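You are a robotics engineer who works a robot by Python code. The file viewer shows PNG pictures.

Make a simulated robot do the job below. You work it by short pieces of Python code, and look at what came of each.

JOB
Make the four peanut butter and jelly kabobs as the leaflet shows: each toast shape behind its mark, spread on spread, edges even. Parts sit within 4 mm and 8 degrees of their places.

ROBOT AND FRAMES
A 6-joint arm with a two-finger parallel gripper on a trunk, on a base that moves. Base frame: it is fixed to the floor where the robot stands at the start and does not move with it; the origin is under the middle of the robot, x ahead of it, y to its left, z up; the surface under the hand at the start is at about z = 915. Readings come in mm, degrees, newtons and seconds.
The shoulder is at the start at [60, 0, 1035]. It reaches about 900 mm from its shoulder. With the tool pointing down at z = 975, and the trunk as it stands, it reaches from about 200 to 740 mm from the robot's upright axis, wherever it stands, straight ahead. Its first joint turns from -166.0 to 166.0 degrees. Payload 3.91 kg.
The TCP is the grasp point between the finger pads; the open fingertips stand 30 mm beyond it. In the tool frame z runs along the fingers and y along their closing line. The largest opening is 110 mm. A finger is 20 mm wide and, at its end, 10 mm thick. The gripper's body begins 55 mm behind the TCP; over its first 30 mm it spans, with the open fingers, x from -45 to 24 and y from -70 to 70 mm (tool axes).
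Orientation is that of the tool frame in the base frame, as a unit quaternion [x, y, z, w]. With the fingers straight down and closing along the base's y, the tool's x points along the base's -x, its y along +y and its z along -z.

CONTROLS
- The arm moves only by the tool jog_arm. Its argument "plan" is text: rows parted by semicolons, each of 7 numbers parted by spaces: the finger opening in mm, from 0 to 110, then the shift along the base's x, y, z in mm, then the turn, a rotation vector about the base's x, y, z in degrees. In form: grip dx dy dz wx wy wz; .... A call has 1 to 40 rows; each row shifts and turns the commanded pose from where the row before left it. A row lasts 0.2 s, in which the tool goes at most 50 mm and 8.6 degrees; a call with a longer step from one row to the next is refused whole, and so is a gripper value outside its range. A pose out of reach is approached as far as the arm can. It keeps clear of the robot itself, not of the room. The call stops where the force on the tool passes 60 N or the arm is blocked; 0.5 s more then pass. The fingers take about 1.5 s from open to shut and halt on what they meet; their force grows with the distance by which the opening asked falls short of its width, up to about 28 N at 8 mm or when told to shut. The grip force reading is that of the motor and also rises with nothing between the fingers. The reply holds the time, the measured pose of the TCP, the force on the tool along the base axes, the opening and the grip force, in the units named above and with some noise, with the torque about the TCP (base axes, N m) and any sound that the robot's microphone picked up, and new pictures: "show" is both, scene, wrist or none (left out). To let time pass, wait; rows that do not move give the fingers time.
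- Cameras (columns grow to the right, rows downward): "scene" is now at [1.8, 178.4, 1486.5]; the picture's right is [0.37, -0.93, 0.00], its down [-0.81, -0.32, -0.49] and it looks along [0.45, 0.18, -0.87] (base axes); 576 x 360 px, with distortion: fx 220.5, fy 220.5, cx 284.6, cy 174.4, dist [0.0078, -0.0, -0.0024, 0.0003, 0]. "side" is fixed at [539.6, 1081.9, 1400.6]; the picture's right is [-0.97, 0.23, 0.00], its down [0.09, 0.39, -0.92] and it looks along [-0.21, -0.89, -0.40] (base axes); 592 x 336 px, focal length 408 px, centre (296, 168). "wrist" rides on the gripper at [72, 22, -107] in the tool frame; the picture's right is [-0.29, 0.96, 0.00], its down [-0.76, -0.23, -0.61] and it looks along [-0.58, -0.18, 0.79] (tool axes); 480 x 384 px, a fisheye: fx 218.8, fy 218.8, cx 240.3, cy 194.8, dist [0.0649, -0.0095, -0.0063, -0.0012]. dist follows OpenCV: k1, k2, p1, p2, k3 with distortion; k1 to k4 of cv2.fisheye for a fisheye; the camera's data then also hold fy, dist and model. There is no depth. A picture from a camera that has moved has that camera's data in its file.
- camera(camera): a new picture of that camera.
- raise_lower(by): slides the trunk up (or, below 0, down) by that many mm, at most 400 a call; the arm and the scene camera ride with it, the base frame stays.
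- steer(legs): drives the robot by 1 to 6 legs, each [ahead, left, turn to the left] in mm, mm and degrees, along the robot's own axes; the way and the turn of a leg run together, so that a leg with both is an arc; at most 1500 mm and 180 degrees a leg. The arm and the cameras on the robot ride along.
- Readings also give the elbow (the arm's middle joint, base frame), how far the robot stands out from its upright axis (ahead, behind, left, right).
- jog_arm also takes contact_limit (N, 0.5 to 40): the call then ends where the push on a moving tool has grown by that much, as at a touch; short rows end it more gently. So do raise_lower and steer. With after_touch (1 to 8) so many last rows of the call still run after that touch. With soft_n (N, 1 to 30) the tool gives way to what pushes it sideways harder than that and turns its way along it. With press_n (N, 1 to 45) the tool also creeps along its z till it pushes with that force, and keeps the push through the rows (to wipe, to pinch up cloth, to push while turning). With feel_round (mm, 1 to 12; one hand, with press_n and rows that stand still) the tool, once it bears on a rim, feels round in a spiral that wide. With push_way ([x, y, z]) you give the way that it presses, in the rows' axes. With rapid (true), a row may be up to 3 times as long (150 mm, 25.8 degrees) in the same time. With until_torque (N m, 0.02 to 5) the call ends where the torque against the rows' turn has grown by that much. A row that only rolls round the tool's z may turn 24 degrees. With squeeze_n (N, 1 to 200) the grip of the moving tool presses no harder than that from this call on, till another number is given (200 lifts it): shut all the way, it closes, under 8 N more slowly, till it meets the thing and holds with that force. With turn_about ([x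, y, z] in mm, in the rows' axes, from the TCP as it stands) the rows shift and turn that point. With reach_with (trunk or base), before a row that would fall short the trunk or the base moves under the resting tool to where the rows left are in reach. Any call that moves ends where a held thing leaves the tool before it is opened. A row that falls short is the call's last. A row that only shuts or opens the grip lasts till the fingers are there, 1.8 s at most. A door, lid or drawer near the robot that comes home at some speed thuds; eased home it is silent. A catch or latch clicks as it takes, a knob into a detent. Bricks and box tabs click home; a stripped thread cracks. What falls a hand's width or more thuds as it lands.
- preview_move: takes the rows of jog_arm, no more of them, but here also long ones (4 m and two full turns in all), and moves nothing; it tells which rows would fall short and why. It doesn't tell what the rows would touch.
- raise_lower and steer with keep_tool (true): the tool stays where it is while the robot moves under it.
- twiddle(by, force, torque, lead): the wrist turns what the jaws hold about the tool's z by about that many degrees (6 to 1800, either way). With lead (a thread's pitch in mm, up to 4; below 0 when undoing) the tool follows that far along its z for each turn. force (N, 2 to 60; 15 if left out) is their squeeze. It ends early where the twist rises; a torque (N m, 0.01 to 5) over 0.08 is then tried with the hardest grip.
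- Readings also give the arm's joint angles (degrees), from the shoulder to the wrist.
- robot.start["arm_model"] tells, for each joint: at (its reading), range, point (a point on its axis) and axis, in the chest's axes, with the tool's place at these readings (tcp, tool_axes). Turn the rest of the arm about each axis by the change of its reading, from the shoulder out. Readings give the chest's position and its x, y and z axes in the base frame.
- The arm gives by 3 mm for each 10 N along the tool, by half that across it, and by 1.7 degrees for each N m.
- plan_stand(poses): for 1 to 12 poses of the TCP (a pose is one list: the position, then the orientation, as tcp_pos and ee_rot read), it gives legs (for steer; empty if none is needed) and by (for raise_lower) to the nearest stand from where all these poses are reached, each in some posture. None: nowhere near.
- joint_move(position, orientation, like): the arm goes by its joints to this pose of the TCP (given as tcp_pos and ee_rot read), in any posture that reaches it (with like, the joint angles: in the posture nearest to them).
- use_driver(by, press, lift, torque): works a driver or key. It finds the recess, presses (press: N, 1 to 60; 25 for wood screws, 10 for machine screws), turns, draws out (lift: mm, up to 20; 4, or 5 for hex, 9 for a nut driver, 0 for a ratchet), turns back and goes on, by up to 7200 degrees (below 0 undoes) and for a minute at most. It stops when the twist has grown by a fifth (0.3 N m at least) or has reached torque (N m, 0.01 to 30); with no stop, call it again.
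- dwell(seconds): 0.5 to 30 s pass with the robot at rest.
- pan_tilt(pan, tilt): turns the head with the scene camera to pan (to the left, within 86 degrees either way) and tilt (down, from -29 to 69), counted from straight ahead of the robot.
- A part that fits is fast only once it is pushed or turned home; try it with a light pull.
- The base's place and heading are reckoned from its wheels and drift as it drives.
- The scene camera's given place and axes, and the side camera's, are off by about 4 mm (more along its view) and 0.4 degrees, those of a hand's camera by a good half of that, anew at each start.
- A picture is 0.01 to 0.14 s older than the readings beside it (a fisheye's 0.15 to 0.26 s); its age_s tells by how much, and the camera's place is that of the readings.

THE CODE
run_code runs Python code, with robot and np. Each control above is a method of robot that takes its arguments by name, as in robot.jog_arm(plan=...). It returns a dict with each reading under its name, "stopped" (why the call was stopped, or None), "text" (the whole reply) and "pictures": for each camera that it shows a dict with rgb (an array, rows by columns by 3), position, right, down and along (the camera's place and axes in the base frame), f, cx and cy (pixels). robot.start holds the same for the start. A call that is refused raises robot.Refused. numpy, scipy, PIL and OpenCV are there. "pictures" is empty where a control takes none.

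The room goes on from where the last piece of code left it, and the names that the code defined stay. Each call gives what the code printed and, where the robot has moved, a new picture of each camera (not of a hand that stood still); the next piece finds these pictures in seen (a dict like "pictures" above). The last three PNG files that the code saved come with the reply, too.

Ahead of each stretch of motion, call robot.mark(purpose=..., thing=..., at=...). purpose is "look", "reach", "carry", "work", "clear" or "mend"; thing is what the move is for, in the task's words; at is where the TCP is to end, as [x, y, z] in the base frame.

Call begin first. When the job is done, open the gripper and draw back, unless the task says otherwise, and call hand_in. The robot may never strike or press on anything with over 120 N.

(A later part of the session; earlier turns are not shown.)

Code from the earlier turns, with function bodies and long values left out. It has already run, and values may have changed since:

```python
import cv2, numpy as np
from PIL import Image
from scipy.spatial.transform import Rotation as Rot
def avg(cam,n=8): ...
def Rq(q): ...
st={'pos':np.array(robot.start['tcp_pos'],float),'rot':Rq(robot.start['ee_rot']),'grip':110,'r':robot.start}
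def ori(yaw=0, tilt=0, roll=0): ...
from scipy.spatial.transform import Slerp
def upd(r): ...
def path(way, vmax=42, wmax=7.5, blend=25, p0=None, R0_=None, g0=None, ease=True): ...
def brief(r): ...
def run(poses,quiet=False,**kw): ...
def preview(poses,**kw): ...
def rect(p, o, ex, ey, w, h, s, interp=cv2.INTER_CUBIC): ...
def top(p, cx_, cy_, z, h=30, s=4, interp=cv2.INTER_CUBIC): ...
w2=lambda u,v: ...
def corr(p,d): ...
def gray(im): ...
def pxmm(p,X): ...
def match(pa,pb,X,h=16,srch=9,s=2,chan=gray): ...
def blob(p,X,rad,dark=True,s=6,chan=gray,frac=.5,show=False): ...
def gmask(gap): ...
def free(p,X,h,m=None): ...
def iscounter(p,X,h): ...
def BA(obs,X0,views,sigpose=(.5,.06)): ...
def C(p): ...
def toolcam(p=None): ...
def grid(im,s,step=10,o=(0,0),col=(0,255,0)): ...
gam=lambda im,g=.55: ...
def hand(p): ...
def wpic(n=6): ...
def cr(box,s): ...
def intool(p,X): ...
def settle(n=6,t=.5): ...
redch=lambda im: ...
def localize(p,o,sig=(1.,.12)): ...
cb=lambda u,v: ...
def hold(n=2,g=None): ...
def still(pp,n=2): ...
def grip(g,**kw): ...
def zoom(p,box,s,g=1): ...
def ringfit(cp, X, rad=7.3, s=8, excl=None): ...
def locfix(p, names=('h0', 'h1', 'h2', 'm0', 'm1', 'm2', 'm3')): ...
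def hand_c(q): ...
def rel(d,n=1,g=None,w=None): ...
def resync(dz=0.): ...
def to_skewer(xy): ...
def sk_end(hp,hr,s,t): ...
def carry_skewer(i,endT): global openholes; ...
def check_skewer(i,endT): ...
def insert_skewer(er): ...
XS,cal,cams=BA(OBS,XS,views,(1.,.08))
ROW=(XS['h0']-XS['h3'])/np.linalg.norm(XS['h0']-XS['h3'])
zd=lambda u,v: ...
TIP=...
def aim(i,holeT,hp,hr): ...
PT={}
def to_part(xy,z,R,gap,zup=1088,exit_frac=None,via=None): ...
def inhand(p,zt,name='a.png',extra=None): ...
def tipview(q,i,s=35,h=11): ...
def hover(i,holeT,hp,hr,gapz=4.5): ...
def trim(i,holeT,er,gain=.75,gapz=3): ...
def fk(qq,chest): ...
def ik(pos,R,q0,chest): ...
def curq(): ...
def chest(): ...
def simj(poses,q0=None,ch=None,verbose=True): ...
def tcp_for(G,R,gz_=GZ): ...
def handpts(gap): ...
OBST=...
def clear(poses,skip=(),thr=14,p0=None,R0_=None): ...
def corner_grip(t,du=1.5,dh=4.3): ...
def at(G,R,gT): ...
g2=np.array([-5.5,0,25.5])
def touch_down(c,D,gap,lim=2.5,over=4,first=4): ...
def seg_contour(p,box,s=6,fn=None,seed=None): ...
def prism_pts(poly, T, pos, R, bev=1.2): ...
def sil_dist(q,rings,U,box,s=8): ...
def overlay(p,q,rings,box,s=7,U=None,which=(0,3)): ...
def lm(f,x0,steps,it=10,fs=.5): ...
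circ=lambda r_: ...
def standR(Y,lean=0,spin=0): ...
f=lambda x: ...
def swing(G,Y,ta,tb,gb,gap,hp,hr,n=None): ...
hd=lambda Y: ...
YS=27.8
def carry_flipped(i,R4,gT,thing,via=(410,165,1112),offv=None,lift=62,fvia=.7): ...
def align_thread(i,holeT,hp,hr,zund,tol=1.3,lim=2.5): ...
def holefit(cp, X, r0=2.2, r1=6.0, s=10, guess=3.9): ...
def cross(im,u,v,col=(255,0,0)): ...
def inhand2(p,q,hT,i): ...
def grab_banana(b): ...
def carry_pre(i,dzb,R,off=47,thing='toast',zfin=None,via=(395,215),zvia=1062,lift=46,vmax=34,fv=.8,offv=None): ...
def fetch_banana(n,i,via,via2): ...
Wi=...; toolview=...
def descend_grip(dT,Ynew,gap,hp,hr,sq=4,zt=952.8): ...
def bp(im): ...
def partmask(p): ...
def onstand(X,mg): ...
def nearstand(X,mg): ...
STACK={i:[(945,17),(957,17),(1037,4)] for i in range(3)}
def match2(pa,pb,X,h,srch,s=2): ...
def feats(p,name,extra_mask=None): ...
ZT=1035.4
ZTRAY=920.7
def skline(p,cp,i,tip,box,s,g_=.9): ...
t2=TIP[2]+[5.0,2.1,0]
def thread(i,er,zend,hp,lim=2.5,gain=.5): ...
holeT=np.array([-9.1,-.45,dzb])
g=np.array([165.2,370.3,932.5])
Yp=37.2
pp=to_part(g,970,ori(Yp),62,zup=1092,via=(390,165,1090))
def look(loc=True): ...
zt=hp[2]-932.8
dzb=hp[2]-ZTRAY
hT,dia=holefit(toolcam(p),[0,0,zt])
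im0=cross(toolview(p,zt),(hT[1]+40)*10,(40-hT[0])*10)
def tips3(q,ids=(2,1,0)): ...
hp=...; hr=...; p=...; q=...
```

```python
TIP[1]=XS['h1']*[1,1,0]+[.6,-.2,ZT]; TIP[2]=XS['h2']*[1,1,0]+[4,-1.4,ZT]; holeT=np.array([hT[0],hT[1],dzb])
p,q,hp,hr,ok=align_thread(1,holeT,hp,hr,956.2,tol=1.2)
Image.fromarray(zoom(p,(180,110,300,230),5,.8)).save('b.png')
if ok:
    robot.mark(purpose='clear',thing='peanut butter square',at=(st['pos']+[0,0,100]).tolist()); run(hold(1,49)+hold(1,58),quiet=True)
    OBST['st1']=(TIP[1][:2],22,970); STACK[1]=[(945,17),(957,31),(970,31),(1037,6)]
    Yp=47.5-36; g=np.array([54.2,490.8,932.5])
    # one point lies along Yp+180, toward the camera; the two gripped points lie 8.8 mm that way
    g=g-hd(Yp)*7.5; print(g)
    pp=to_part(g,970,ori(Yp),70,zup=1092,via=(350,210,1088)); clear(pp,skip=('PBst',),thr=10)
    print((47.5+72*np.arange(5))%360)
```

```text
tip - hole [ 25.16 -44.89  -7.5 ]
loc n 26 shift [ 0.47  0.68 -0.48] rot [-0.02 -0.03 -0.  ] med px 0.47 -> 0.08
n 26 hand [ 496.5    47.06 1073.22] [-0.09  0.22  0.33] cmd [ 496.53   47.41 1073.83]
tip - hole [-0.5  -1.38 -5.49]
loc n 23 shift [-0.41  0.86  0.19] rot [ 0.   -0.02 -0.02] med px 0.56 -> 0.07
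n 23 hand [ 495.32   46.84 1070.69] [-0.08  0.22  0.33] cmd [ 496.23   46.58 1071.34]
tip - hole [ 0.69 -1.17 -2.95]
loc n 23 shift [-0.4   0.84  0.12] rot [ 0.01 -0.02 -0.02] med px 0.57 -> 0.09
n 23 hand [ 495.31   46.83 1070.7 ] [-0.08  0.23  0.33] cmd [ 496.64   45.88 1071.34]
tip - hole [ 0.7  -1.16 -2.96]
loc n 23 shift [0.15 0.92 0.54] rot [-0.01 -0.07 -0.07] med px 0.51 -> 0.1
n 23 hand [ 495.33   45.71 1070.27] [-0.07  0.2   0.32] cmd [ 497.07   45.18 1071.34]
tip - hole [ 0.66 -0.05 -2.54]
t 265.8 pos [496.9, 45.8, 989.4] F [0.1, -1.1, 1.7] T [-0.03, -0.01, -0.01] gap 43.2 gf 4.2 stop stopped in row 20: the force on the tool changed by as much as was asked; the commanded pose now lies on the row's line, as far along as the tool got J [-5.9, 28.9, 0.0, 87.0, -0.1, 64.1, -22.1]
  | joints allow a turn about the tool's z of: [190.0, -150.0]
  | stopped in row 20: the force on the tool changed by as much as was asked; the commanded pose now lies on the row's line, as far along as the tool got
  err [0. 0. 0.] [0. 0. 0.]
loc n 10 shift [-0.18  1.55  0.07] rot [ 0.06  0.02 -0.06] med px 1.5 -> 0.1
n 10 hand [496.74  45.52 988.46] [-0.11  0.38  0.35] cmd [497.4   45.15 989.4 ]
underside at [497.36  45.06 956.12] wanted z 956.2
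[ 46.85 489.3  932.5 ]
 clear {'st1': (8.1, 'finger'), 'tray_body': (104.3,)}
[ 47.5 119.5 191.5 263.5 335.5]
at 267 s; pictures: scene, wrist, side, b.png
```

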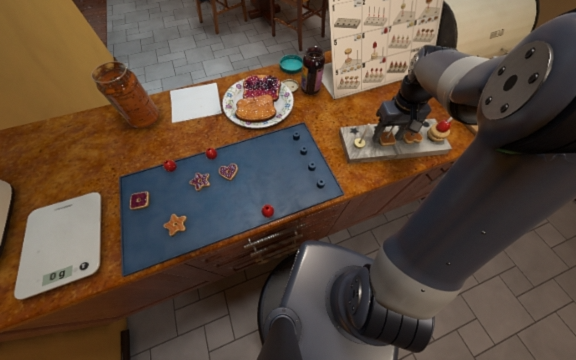

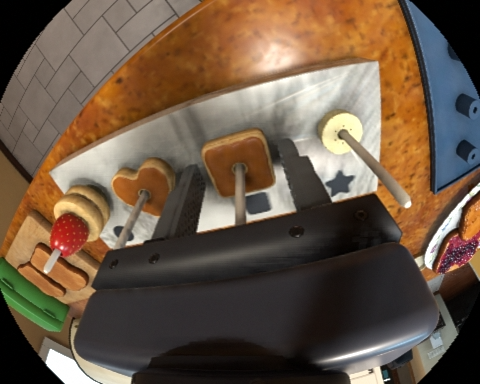

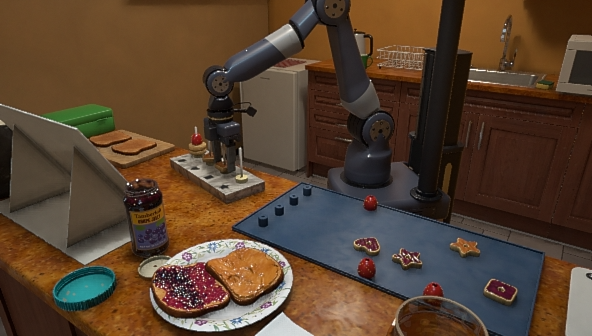

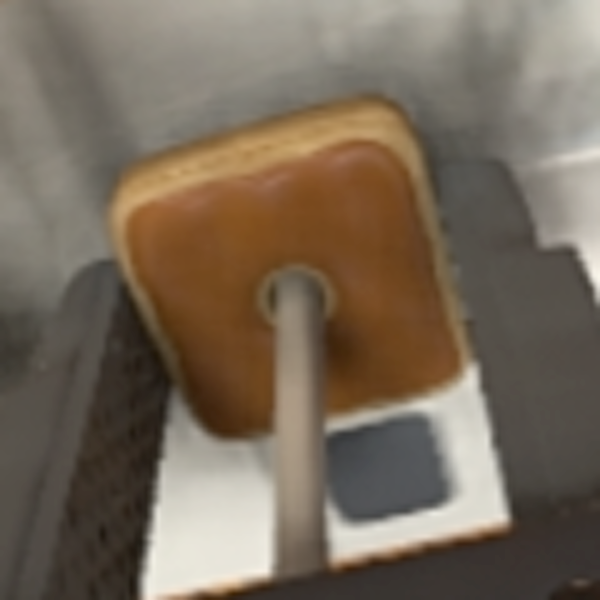

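```python
robot.mark(purpose='reach',thing='peanut butter star',at=[g[0],g[1],953])
run(still(pp,3)); p,q,hp,hr=look()
Image.fromarray(toolview(p,hp[2]-932.6)).save('a.png')
```

```text
t 272.7 pos [47.1, 488.5, 968.3] F [-0.7, -0.1, -0.5] T [-0.05, -0.05, 0.01] gap 70.1 gf 0.1 stop None J [-91.5, 36.9, 0.0, 78.2, 0.2, 64.7, 79.7]
  | mean force: [0.08, -0.08, -0.23]
  | joints allow a turn about the tool's z of: [90.0, -250.0]
  err [ 0.25 -0.8  -1.7 ] [-0.02  0.23  0.09]
n 0 hand [ 46.77 488.8  967.53] [0.08 0.21 0.2 ] cmd [ 46.85 489.3  970.  ]
at 273 s; pictures: scene, wrist, side, a.png
```

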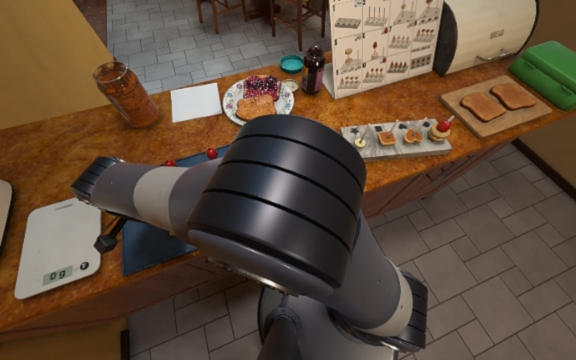

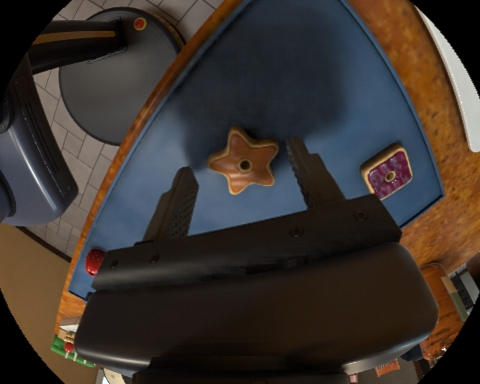

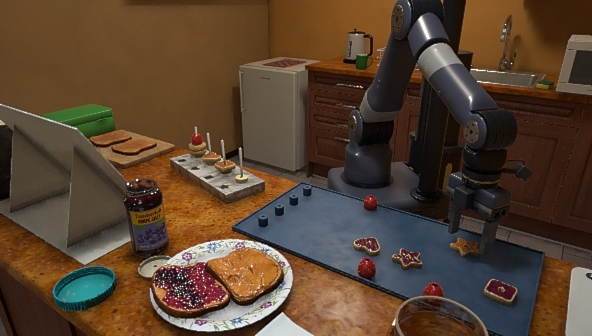

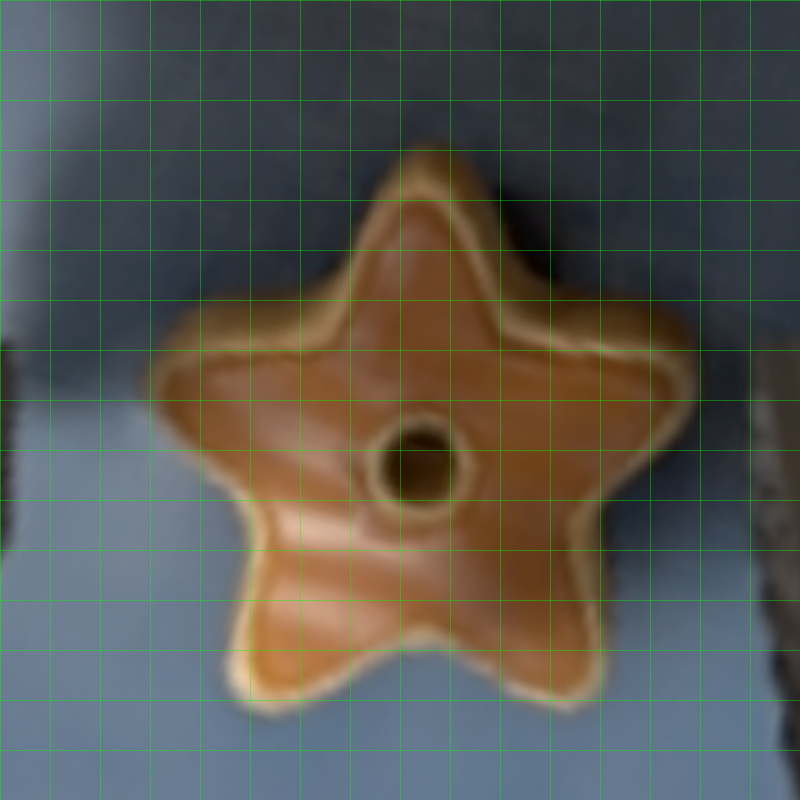

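```python
p,q,hp,hr=descend_grip([.7,1.6],11.7,65,hp,hr,sq=3.5,zt=952.8)
zt=hp[2]-932.8; dzb=hp[2]-ZTRAY; hT,dia=holefit(toolcam(p),[-7.5,0,zt]); print(hT,dia,dzb); im0=cross(toolview(p,zt),(hT[1]+40)*10,(40-hT[0])*10)
Image.fromarray(im0).save('a.png'); OBST.pop('PBst')
if p['gap']>46:
    p,q,hp,hr=carry_pre(0,dzb,ori(YS),thing='peanut butter star',zfin=957,via=(340,250),zvia=1050,offv=ROW*60-hd(YS)*7)
    Image.fromarray(np.hstack([im0,cross(toolview(p,zt),(hT[1]+40)*10,(40-hT[0])*10)])).save('a.png')
    TIP[0]=XS['h0']*[1,1,0]+[0,0,ZT]; TIP[1]=XS['h1']*[1,1,0]+[0,0,ZT]
    Image.fromarray(tips3(q)).save('b.png')
```

```text
t 276.0 pos [45.5, 489.9, 955.5] F [0.4, -1.1, 1.1] T [-0.01, -0.05, -0.02] gap 54.3 gf 3.6 stop None J [-91.6, 38.3, 0.0, 78.6, 0.3, 62.9, 79.8]
  | mean force: [-0.03, 0.04, 0.3]
  | joints allow a turn about the tool's z of: [90.0, -250.0]
  err [-0.34 -0.83  0.23] [-0.02  0.23  0.01]
n 0 hand [ 45.   490.36 953.93] [ 0.17  0.31 -0.08] cmd [ 45.84 490.73 955.27]
[-8.27 -0.53 21.13] 7.534620152966636 33.231871306843914
 clear {'tray_body': (90.8,), 'tray_finger': (5.8,)}
t 280.7 pos [425.1, 162.4, 1076.9] F [0.3, -1.1, 0.8] T [-0.02, 0.03, 0.01] gap 54.2 gf 3.1 stop None J [-23.9, 17.4, 0.0, 86.4, 0.0, 76.4, -3.8]
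  | mean force: [-0.18, -0.1, -0.01]
  | joints allow a turn about the tool's z of: [170.0, -160.0]
  err [-0.55 -0.65 -0.83] [-0.06  0.22 -0.03]
loc n 20 shift [-0.94  0.92  0.34] rot [ 0.03  0.04 -0.06] med px 0.84 -> 0.08
n 20 hand [ 425.1   162.6  1076.98] [-0.05  0.28 -0.11] cmd [ 425.65  163.05 1077.73]
at 281 s; pictures: scene, wrist, side, a.png, b.png
```

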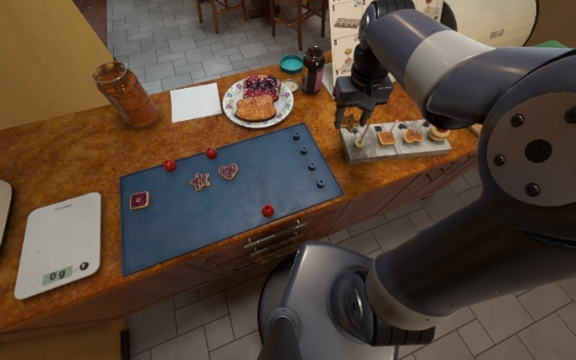

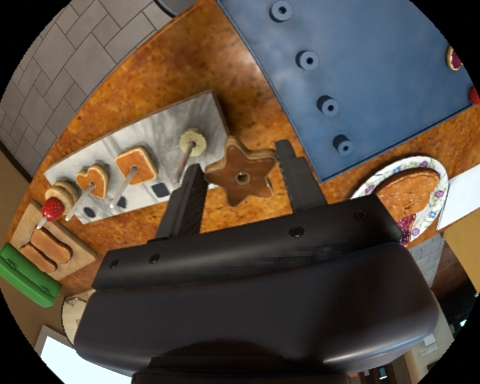

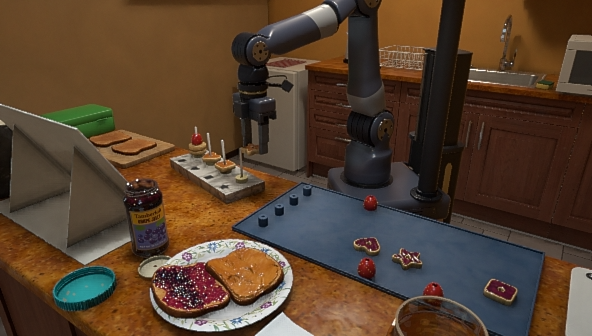

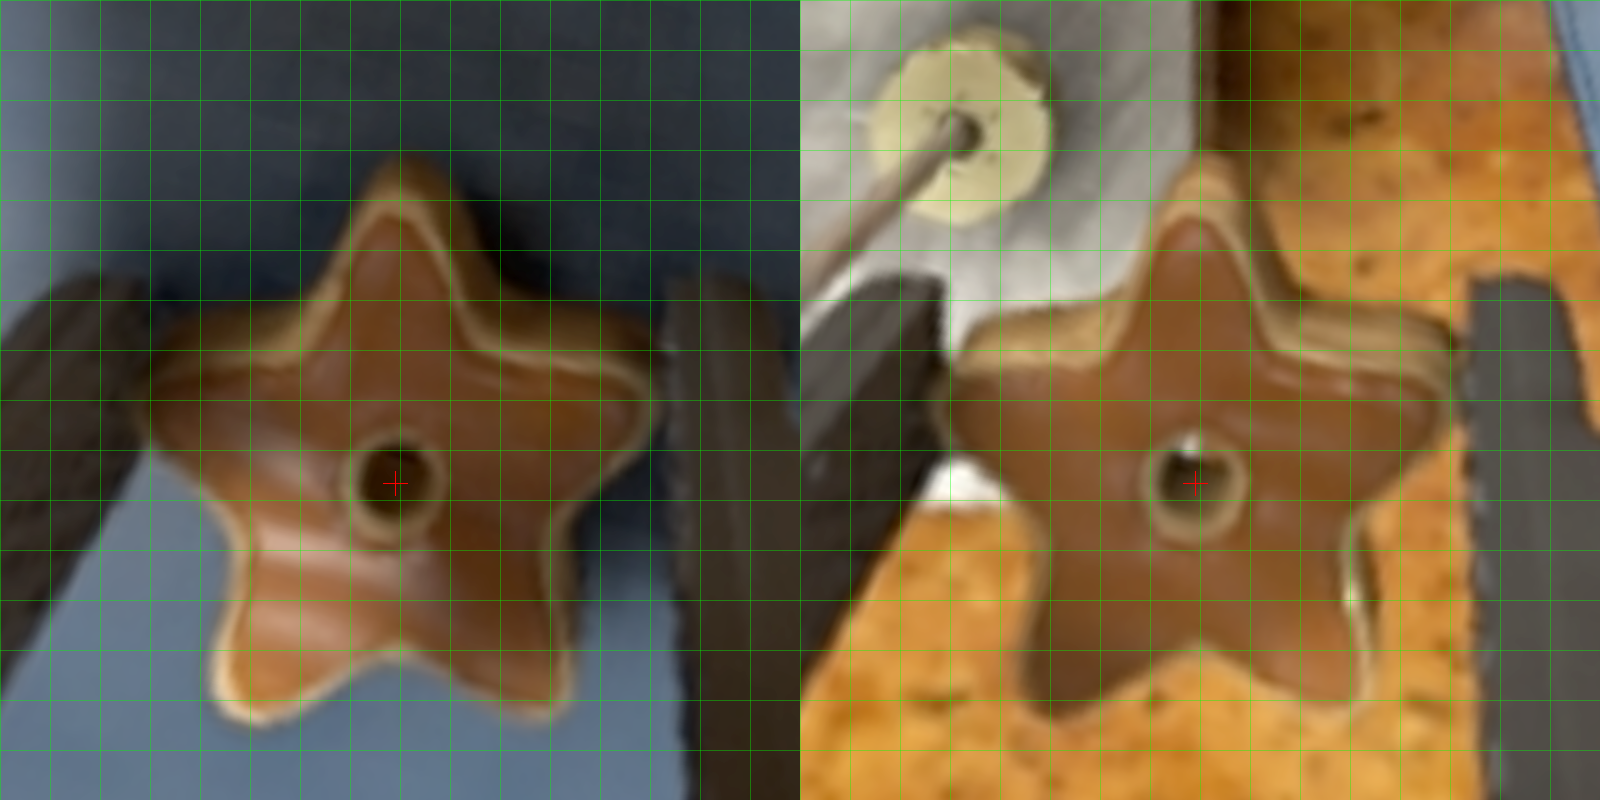

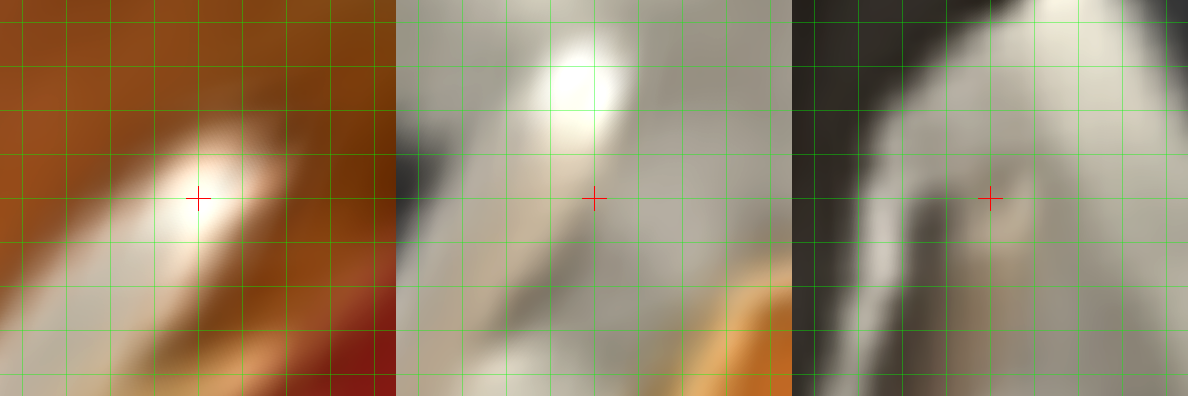

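```python
TIP[1]=XS['h1']*[1,1,0]+[4.9,.5,ZT]; TIP[2]=XS['h2']*[1,1,0]+[4.3,-1.7,ZT]; TIP[0]=XS['h0']*[1,1,0]+[0,.2,ZT]; holeT=np.array([hT[0],hT[1],dzb])
p,q,hp,hr,ok=align_thread(0,holeT,hp,hr,956.2,tol=1.4)
if ok:
    robot.mark(purpose='clear',thing='peanut butter star',at=(st['pos']+[0,0,100]).tolist()); run(hold(1,59)+hold(2,67),quiet=True)
    OBST['st0']=(TIP[0][:2],28,970); STACK[0]=[(945,17),(957,31),(970,31),(1037,6)]
    p,q,hp,hr=look()
def standview(q,z=969,s=4.5): return rect(q,XS['h0']*[1,1,0]+[0,0,z]+ROW*45+hd(YS)*60,-ROW,-hd(YS),325,110,s)
Image.fromarray(grid(standview(q),4.5,20)).save('a.png')
```

```text
tip - hole [ 27.34 -52.49  -8.3 ]
loc n 11 shift [0.52 0.4  0.32] rot [-0.03  0.06 -0.03] med px 0.72 -> 0.08
n 11 hand [ 452.    110.31 1072.94] [-0.08  0.2  -0.13] cmd [ 452.99  110.56 1073.93]
tip - hole [ 0.39 -0.19 -4.28]
t 287.9 pos [452.3, 109.5, 989.3] F [-0.2, 0.7, 0.5] T [-0.01, 0.0, 0.01] gap 54.2 gf 3.8 stop stopped in row 21: the force on the tool changed by as much as was asked; the commanded pose now lies on the row's line, as far along as the tool got J [-15.6, 24.4, 0.0, 93.4, 0.0, 62.3, -12.1]
  | joints allow a turn about the tool's z of: [180.0, -160.0]
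  | stopped in row 21: the force on the tool changed by as much as was asked; the commanded pose now lies on the row's line, as far along as the tool got
  err [0. 0. 0.] [0. 0. 0.]
loc n 10 shift [-0.49 -0.23  0.24] rot [ 0.05  0.05 -0.04] med px 0.68 -> 0.07
n 10 hand [451.28 110.16 990.4 ] [-0.05  0.26 -0.11] cmd [453.19 110.47 989.3 ]
underside at [458.69 113.51 957.13] wanted z 956.2
loc n 10 shift [-0.29  1.76  1.49] rot [0.01 0.04 0.01] med px 1.55 -> 0.09
n 10 hand [451.35 110.13 989.78] [-0.12  0.38 -0.1 ] cmd [453.19 110.47 989.3 ]
at 289 s; pictures: scene, wrist, side, a.png
```

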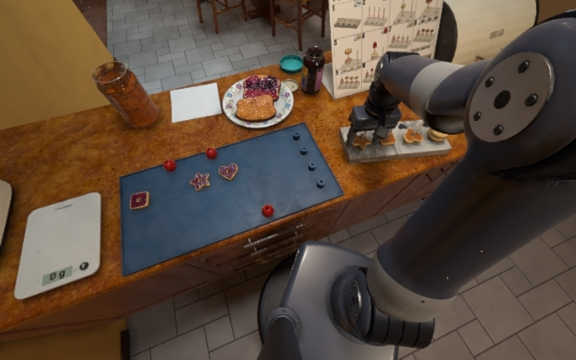

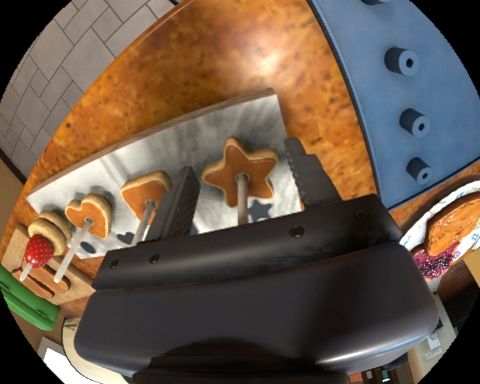

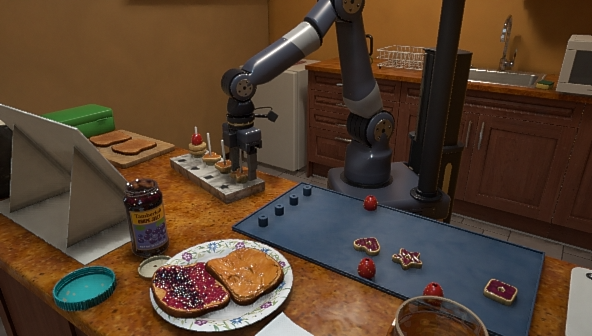

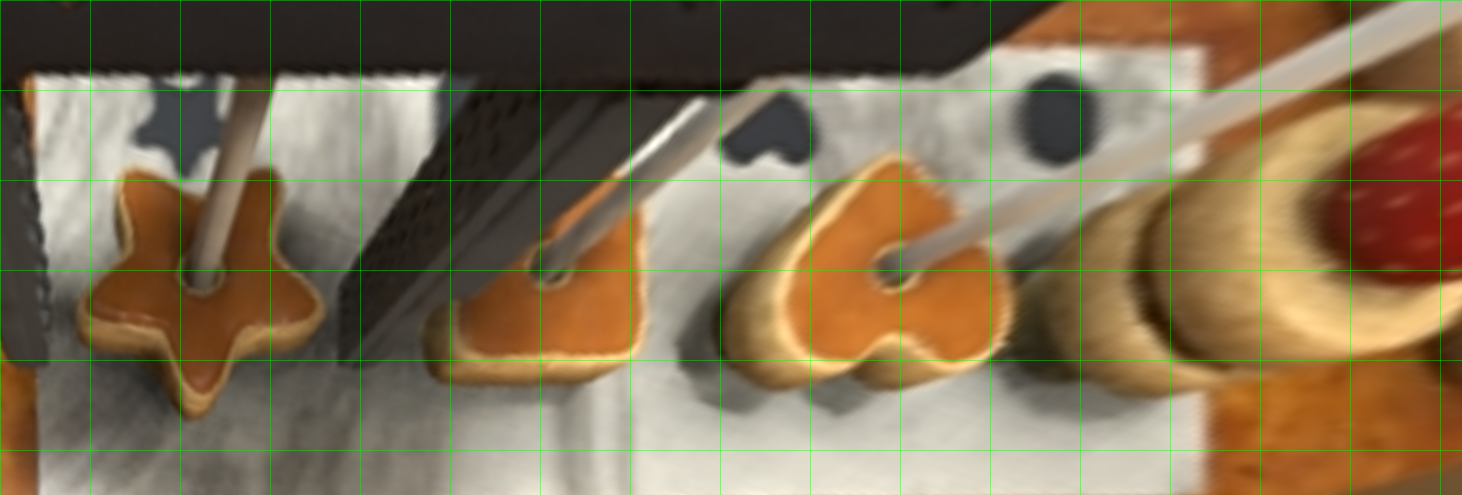

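```python
qi=localize(Wi,feats(Wi,'x'))
JT={}
for k,cq,g_ in(('Jsq',qi,[74,620]),('Jhe',cams['Wf'],[240,441]),('Jst',cams['W0'],[184.5,499.5])):
    X,dia=holefit(cq,[*g_,932.6]); JT[k]=X; print(k,X,dia,PT[k])
Image.fromarray(np.hstack([cross(grid(gam(top(cq,*JT[k],36,7),.8),7,6),252,252) for k,cq in(('Jsq',qi),('Jhe',cams['Wf']),('Jst',cams['W0']))])).save('a.png')
OBST.pop('rimL',None)
g1=corner_grip(38,1.0,4.4); t1=38
def plan_flip(name,G,Y1,Y2,hstand,i,Y4,t3,spot,gap,ch=None,via=(350,240,1092)):
    R1=ori(Y1,t1); a0=at(G,R1,g1)
    ppA=to_part(a0,a0[2]+14,R1,gap,zup=1092,via=via); Q=simj(ppA,ch=ch); clear(ppA,skip=(name,))
    R2=ori(Y2,t1-90); sp=np.array([*spot,ZTRAY+hstand]); a1=at(sp,R2,g1)
    ppB=path([(a0+[0,0,62],R1,0),(a1+[0,0,50],R2,0),(a1,R2,0)],p0=a0,R0_=R1,g0=0,blend=22); Q=simj(ppB,Q[-1],ch); clear(ppB,skip=(name,),p0=a0,R0_=R1)
    ppC=[(at(sp,ori(Y2,t),g1+(g2-g1)*f),ori(Y2,t),gap) for f,t in zip(np.linspace(0,1,15)[1:],np.linspace(t1-90,t3,15)[1:])]
    Q=simj(ppC,Q[-1],ch); clear(ppC,skip=(name,),p0=a1,R0_=R2)
    R3=ppC[-1][1]; R4=ori(Y4,t3-90); a3=ppC[-1][0]; a4=at([*TIP[i][:2],1050],R4,g2)
    ppD=path([(a3+[0,0,62],R3,0),(np.array([400,185,1112]),Slerp([0,1],Rot.concatenate([R3,R4]))(.75),0),(a4+ROW*40+[0,0,15],R4,0),(a4,R4,0),(a4-[0,0,74],R4,0)],p0=a3,R0_=R3,g0=0)
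    Q=simj(ppD,Q[-1],ch); clear(ppD,skip=(name,'sk%d'%i,'st%d'%i),p0=a3,R0_=R3)
    return ppA
G=np.array([*JT['Jsq'][:2],ZTRAY+5.8])
ppA=plan_flip('Jsq',G,35.7,-35,22,1,YS-180,48,(318,338),60); r=preview(ppA)
```

```text
loc n 6 shift [ 0.42 -0.11  0.05] rot [-0.01  0.01 -0.  ] med px 0.23 -> 0.08
Jsq [ 72.94 620.18 932.6 ] 7.6219882350102095 [ 72.36 620.71 933.43]
Jhe [240.13 439.17 932.6 ] 8.033205995239562 [241.61 440.8  930.41]
Jst [187.75 498.59 932.6 ] 10.591254987564936 [183.73 499.27 932.13]
 end [-100.   49.   65.  -43.   55.   87.] min [-100.    4.   63.  -43.   49.  -12.] max [-16.  49. 102.   1.  78.  87.] maxstep [8. 5. 7. 4. 7. 9.] 
 clear {'sk0': (13.9, 'body'), 'sk1': (13.4, 'body'), 'st0': (5.1, 'finger'), 'st1': (12.6, 'finger'), 'tray_body': (62.4,)}
 end [-29.  44.  85.  46.  83.  45.] min [-100.   29.   64.  -43.   53.   45.] max [-29.  49.  87.  46.  86.  87.] maxstep [6. 3. 4. 8. 5. 4.] 
 clear {'plate': (11.3, 'body'), 'sock1': (12.9, 'body'), 'sock2': (12.9, 'body'), 'tray_body': (31.2,), 'tray_finger': (6.6,)}
 end [-75.  41.  89. -46.  77. 132.] min [-75.  29.  85. -46.  60.  45.] max [-29.  44.  91.  46.  83. 132.] maxstep [4. 3. 1. 8. 4. 8.] 
 clear {'plate': (12.2, 'body'), 'tray_body': (29.7,), 'tray_finger': (7.5,)}
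 end [  4.  16. 114.  62.  24.  96.] min [-75.  -1.  87. -46.  24.  96.] max [  4.  41. 114.  62.  82. 160.] maxstep [ 7.  4.  2. 12.  5. 11.] 
 clear {'st2': (13.6, 'finger'), 'tray_body': (34.9,), 'tray_finger': (12.7,)}
every row is in reach
at 289 s; pictures: scene, wrist, side, a.png
```

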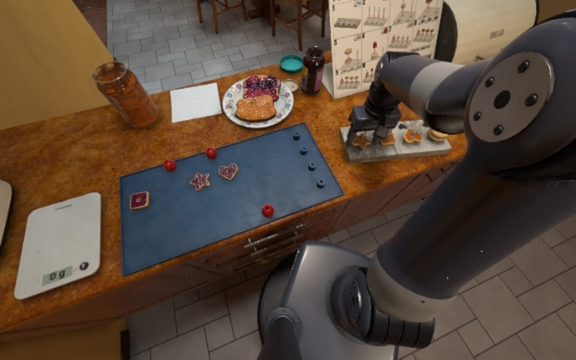

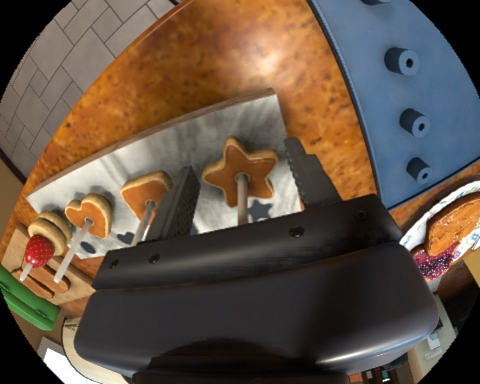

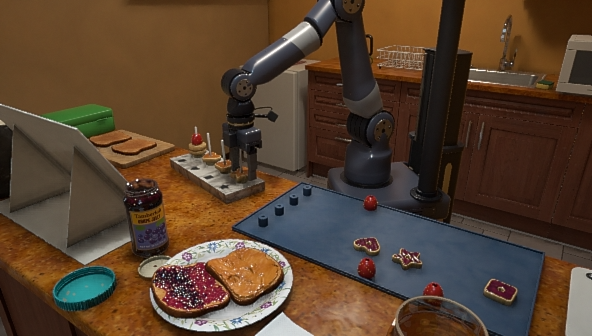

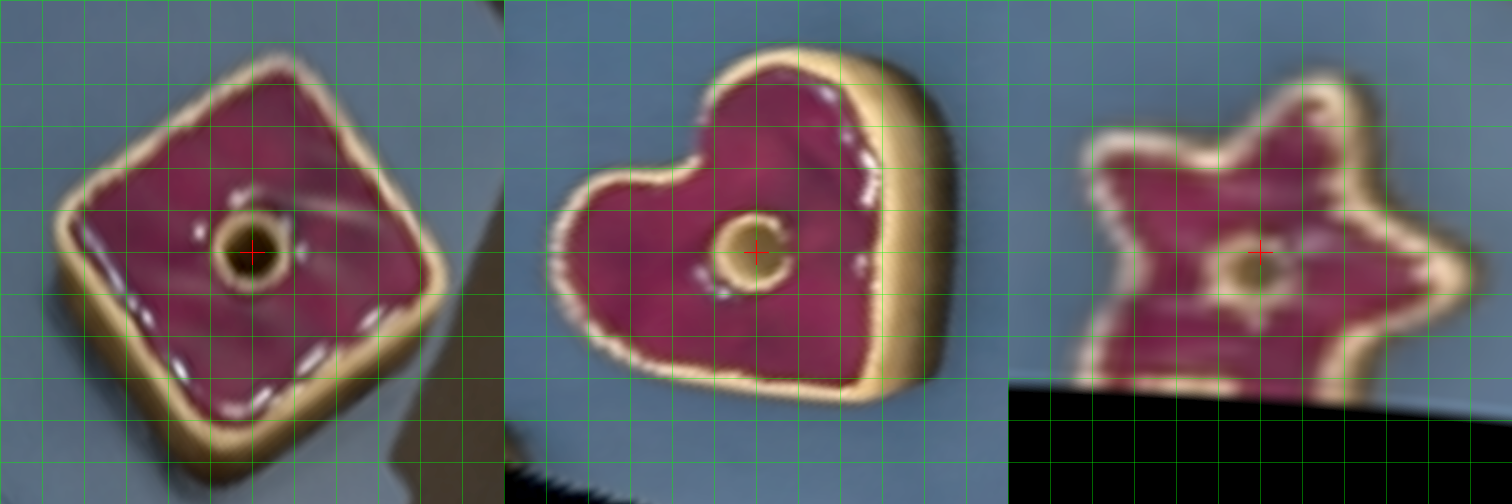

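```python
JT['Jst']=np.array([185.0,499.6,932.6]); JT['Jhe']=np.array([240.1,439.7,932.6])
Y1=35.7; R1=ori(Y1,t1)
robot.mark(purpose='reach',thing='jelly square',at=at(G,R1,g1).tolist())
run(still(ppA,3)); p,q,hp,hr=look(); print('grip point',hp+hr.apply(g1),'want',G)
def headview(q,Cn,Y,z,h=40,s=10): return grid(gam(rect(q,np.array([Cn[0],Cn[1],z])+hd(Y)*h+hd(Y+90)*h,-hd(Y+90),-hd(Y),2*h,2*h,s),.75),s,5)
gp=hp+hr.apply(g1)
Image.fromarray(np.hstack([cross(headview(q,gp,Y1,932.8),400,400),zoom(p,(172,95,305,228),6,.8)[:800].repeat(1,0)[:798].tolist()+[[[0,0,0]]*798]*2]).astype(np.uint8)).save('a.png')
```

```text
t 294.8 pos [63.1, 613.5, 965.6] F [-0.1, -0.4, -0.7] T [-0.01, 0.02, 0.01] gap 59.4 gf 0.2 stop None J [-100.5, 48.9, 0.0, 65.8, -42.8, 55.1, 86.8]
  | mean force: [0.03, 0.16, -0.03]
  | joints allow a turn about the tool's z of: [80.0, -260.0]
  err [-0.42  0.08 -0.3 ] [ 0.1  -0.02  0.2 ]
n 0 hand [ 62.9  614.58 965.71] [0.17 0.07 0.23] cmd [ 63.52 613.42 965.9 ]
grip point [ 72.25 621.46 940.32] want [ 72.94 620.18 926.5 ]
at 295 s; pictures: scene, wrist, side, a.png
```

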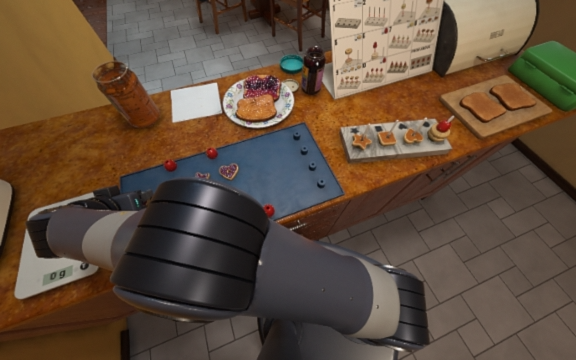

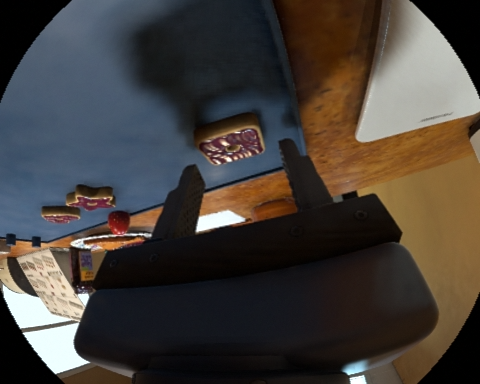

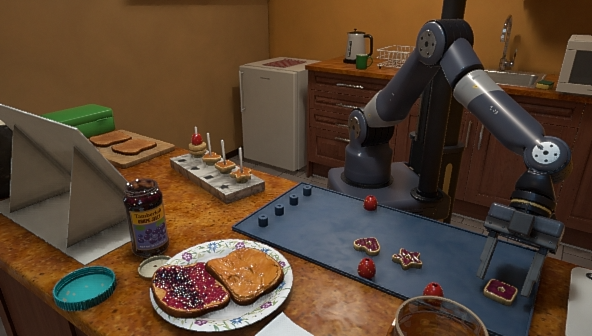

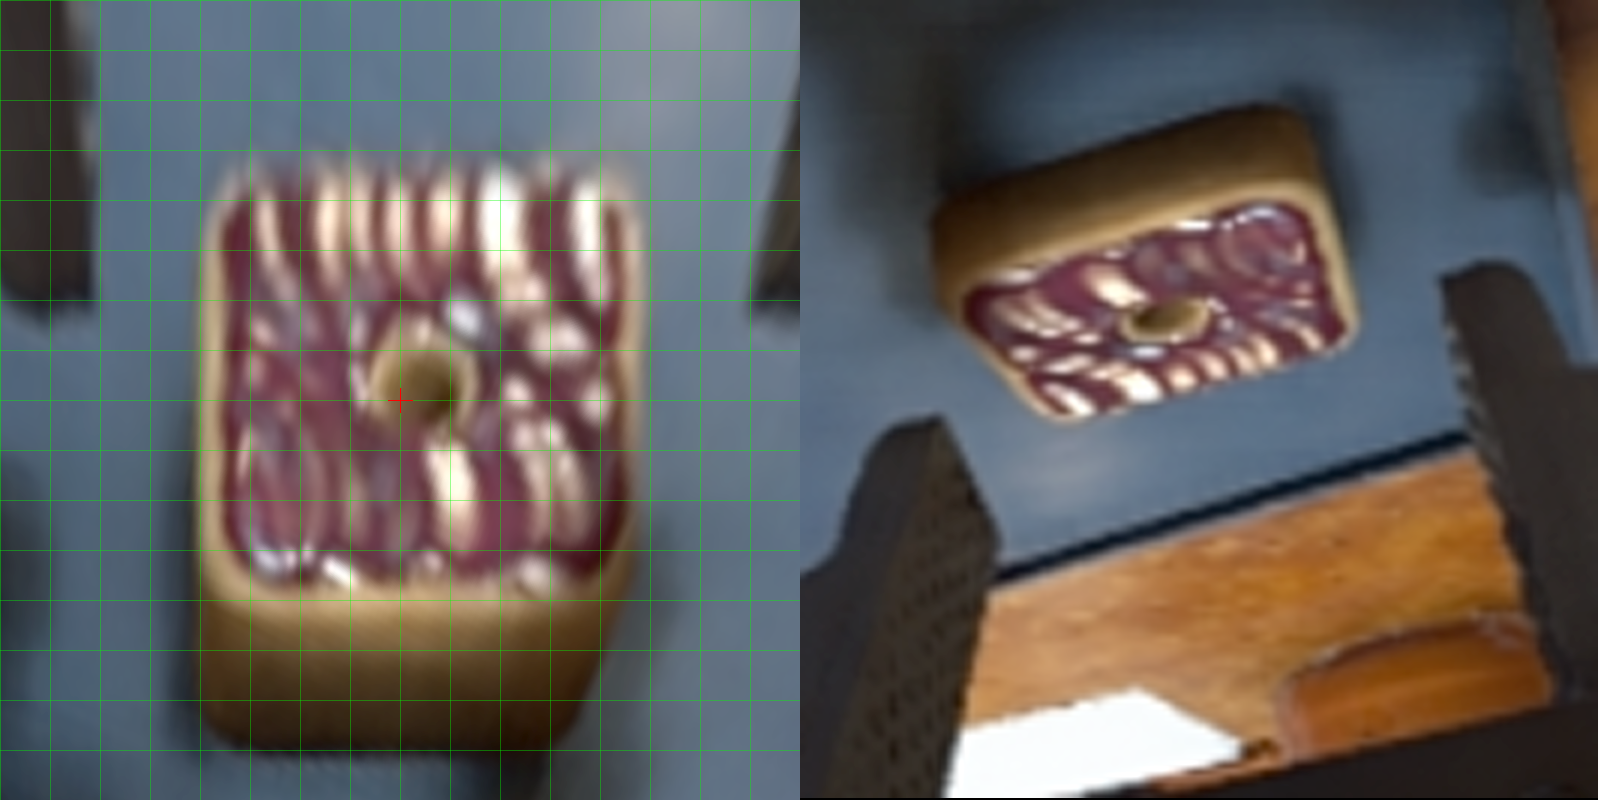

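```python
def pick_and_tip(name,thing,fwd,lat,Y1,gp,gap,Y2,spot,hstand,wmin):
    c=hd(Y1)*fwd+hd(Y1+90)*lat
    r=touch_down(c,gp[2]-(ZTRAY+4.4),gap-4)
    if not r['stopped']: raise RuntimeError('no touch')
    run(rel([0,0,1.2],1,g=gap-7),quiet=True); run(hold(1,0)+hold(2,0),squeeze_n=4)
    pk,q,hp,hr=look()
    if pk['gap']<wmin: Image.fromarray(zoom(pk,(185,110,295,210),7,.8)).save('a.png'); raise RuntimeError('bad grip')
    OBST.pop(name,None)
    R2=ori(Y2,t1-90); a0=st['pos'].copy(); a1=at([*spot,ZTRAY+hstand],R2,g1)
    robot.mark(purpose='carry',thing=thing,at=a1.tolist())
    pp=[(a0+[0,0,5],st['rot'],0)]+path([(a0+[0,0,62],st['rot'],0),(a1+[0,0,50],R2,0),(a1+[0,0,10],R2,0)],blend=24,vmax=34)
    clear(pp); r=run(still(pp,3))
    if r['stopped']: raise RuntimeError(r['stopped'])
    p,q,hp,hr=look(); print('grip point',hp+hr.apply(g1))
    Image.fromarray(np.hstack([zoom(pk,(185,110,295,210),7,.8),zoom(p,(185,110,295,210),7,.8)])).save('a.png')
    return pk,p,q,hp,hr
Y2=-35; spot=(300,335)
Wpick,p,q,hp,hr=pick_and_tip('Jsq','jelly square',.5,-1.5,Y1,gp,60,Y2,spot,22.2,34)
```

```text
touch True went 14.0 of 15.223466050079196 F [-0.3, -0.5, -1.7]
t 299.6 pos [64.5, 613.2, 952.5] F [0.1, 0.6, 0.5] T [0.0, 0.0, 0.02] gap 38.8 gf 5.9 stop None J [-100.4, 49.9, 0.0, 66.9, -44.0, 53.5, 88.7]
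  | mean force: [0.14, -0.07, 1.0]
  | joints allow a turn about the tool's z of: [80.0, -260.0]
  err [-0.31  0.71 -0.3 ] [ 0.41 -0.15  0.14]
n 0 hand [ 63.82 612.86 950.88] [0.28 0.01 0.26] cmd [ 64.81 612.49 952.8 ]
 clear {'tray_body': (41.4,), 'tray_finger': (3.6,)}
t 305.0 pos [320.3, 320.5, 961.2] F [-0.1, 0.7, 0.3] T [0.01, 0.01, 0.0] gap 38.3 gf 4.0 stop None J [-30.1, 41.0, 0.0, 89.5, 46.3, 81.3, 44.2]
  | mean force: [-0.1, -0.04, 0.09]
  | joints allow a turn about the tool's z of: [120.0, -210.0]
  err [-0.5   0.07 -3.29] [-0.19 -0.21 -0.04]
loc n 11 shift [-0.09  0.23 -0.59] rot [ 0.01 -0.    0.04] med px 0.34 -> 0.06
n 11 hand [321.74 321.38 961.36] [ 0.03 -0.07 -0.22] cmd [320.8  320.43 964.49]
grip point [301.01 336.03 949.75]
at 305 s; pictures: scene, wrist, side, a.png
```

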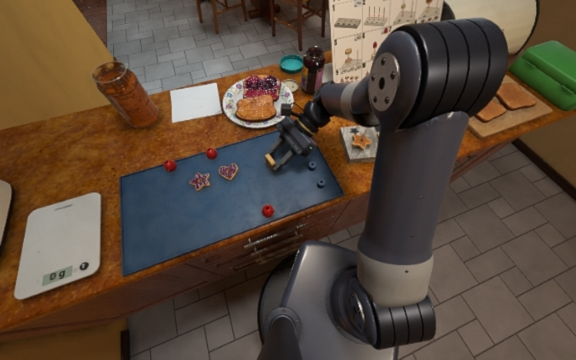

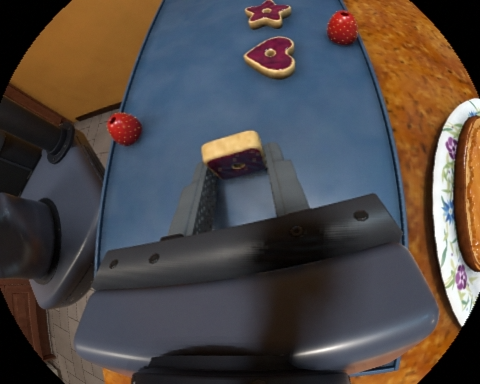

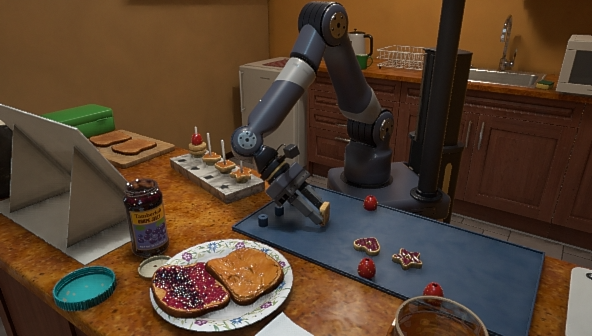

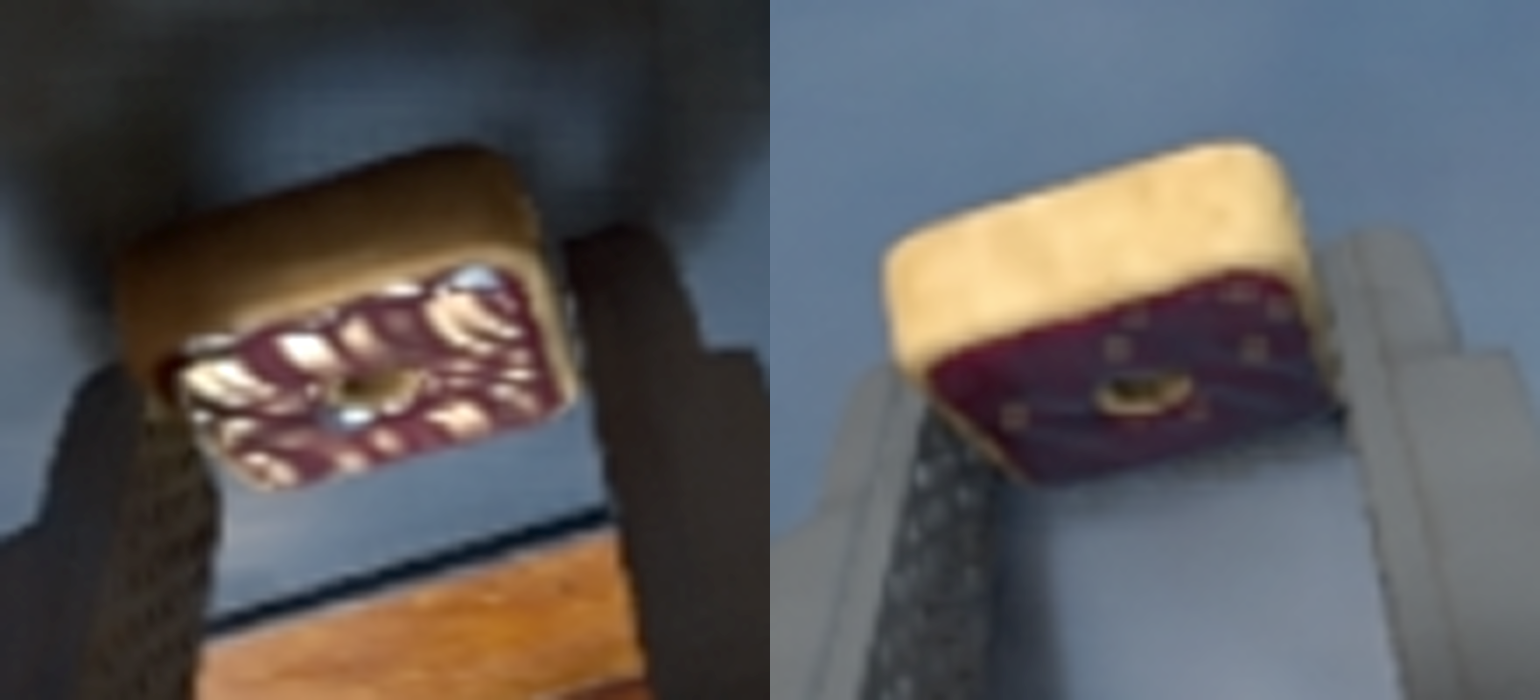

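```python
def set_on_edge(thing,hstand,hp,hr,w):
    gp=hp+hr.apply(g1)
    r=touch_down([0,0],gp[2]-(ZTRAY+hstand),0,lim=2,over=4,first=3)
    if not r['stopped']: raise RuntimeError('no touch')
    robot.mark(purpose='clear',thing=thing,at=st['pos'].tolist())
    run(hold(1,w)+hold(1,w+5)+hold(3,w+15),quiet=True)
    p,q,hp,hr=look(); print('grip point',hp+hr.apply(g1)); return p,q,hp,hr
p,q,hp,hr=set_on_edge('jelly square',22.2,hp,hr,44)
def rsq(a=22.1,r_=5): return np.array([[ (a-r_)*sx+r_*np.cos(t),(a-r_)*sy+r_*np.sin(t)] for (sx,sy),t0 in zip([(1,1),(-1,1),(-1,-1),(1,-1)],np.arange(4)*np.pi/2) for t in t0+np.linspace(0,np.pi/2,6)])
gp=hp+hr.apply(g1); Gs=np.array([gp[0],gp[1],ZTRAY+22.1]); box=np.array([185,110,295,210])
Db=avg('side',4)
Image.fromarray(np.hstack([overlay(p,q,prism_pts(rsq(),12,Gs,standR(Y2)),box,8),zoom(Db,(300,190,350,240),16)])).save('a.png')
```

```text
touch True went 7.2000000000000455 of 6.854237750293009 F [-0.2, 0.2, 0.0]
loc n 10 shift [ 0.1  -0.97 -0.18] rot [ 0.02 -0.02  0.02] med px 0.59 -> 0.03
n 10 hand [320.63 321.02 954.83] [ 0.33  0.22 -0.22] cmd [320.8  320.43 954.  ]
grip point [299.84 335.74 943.4 ]
at 309 s; pictures: scene, wrist, side, a.png
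```

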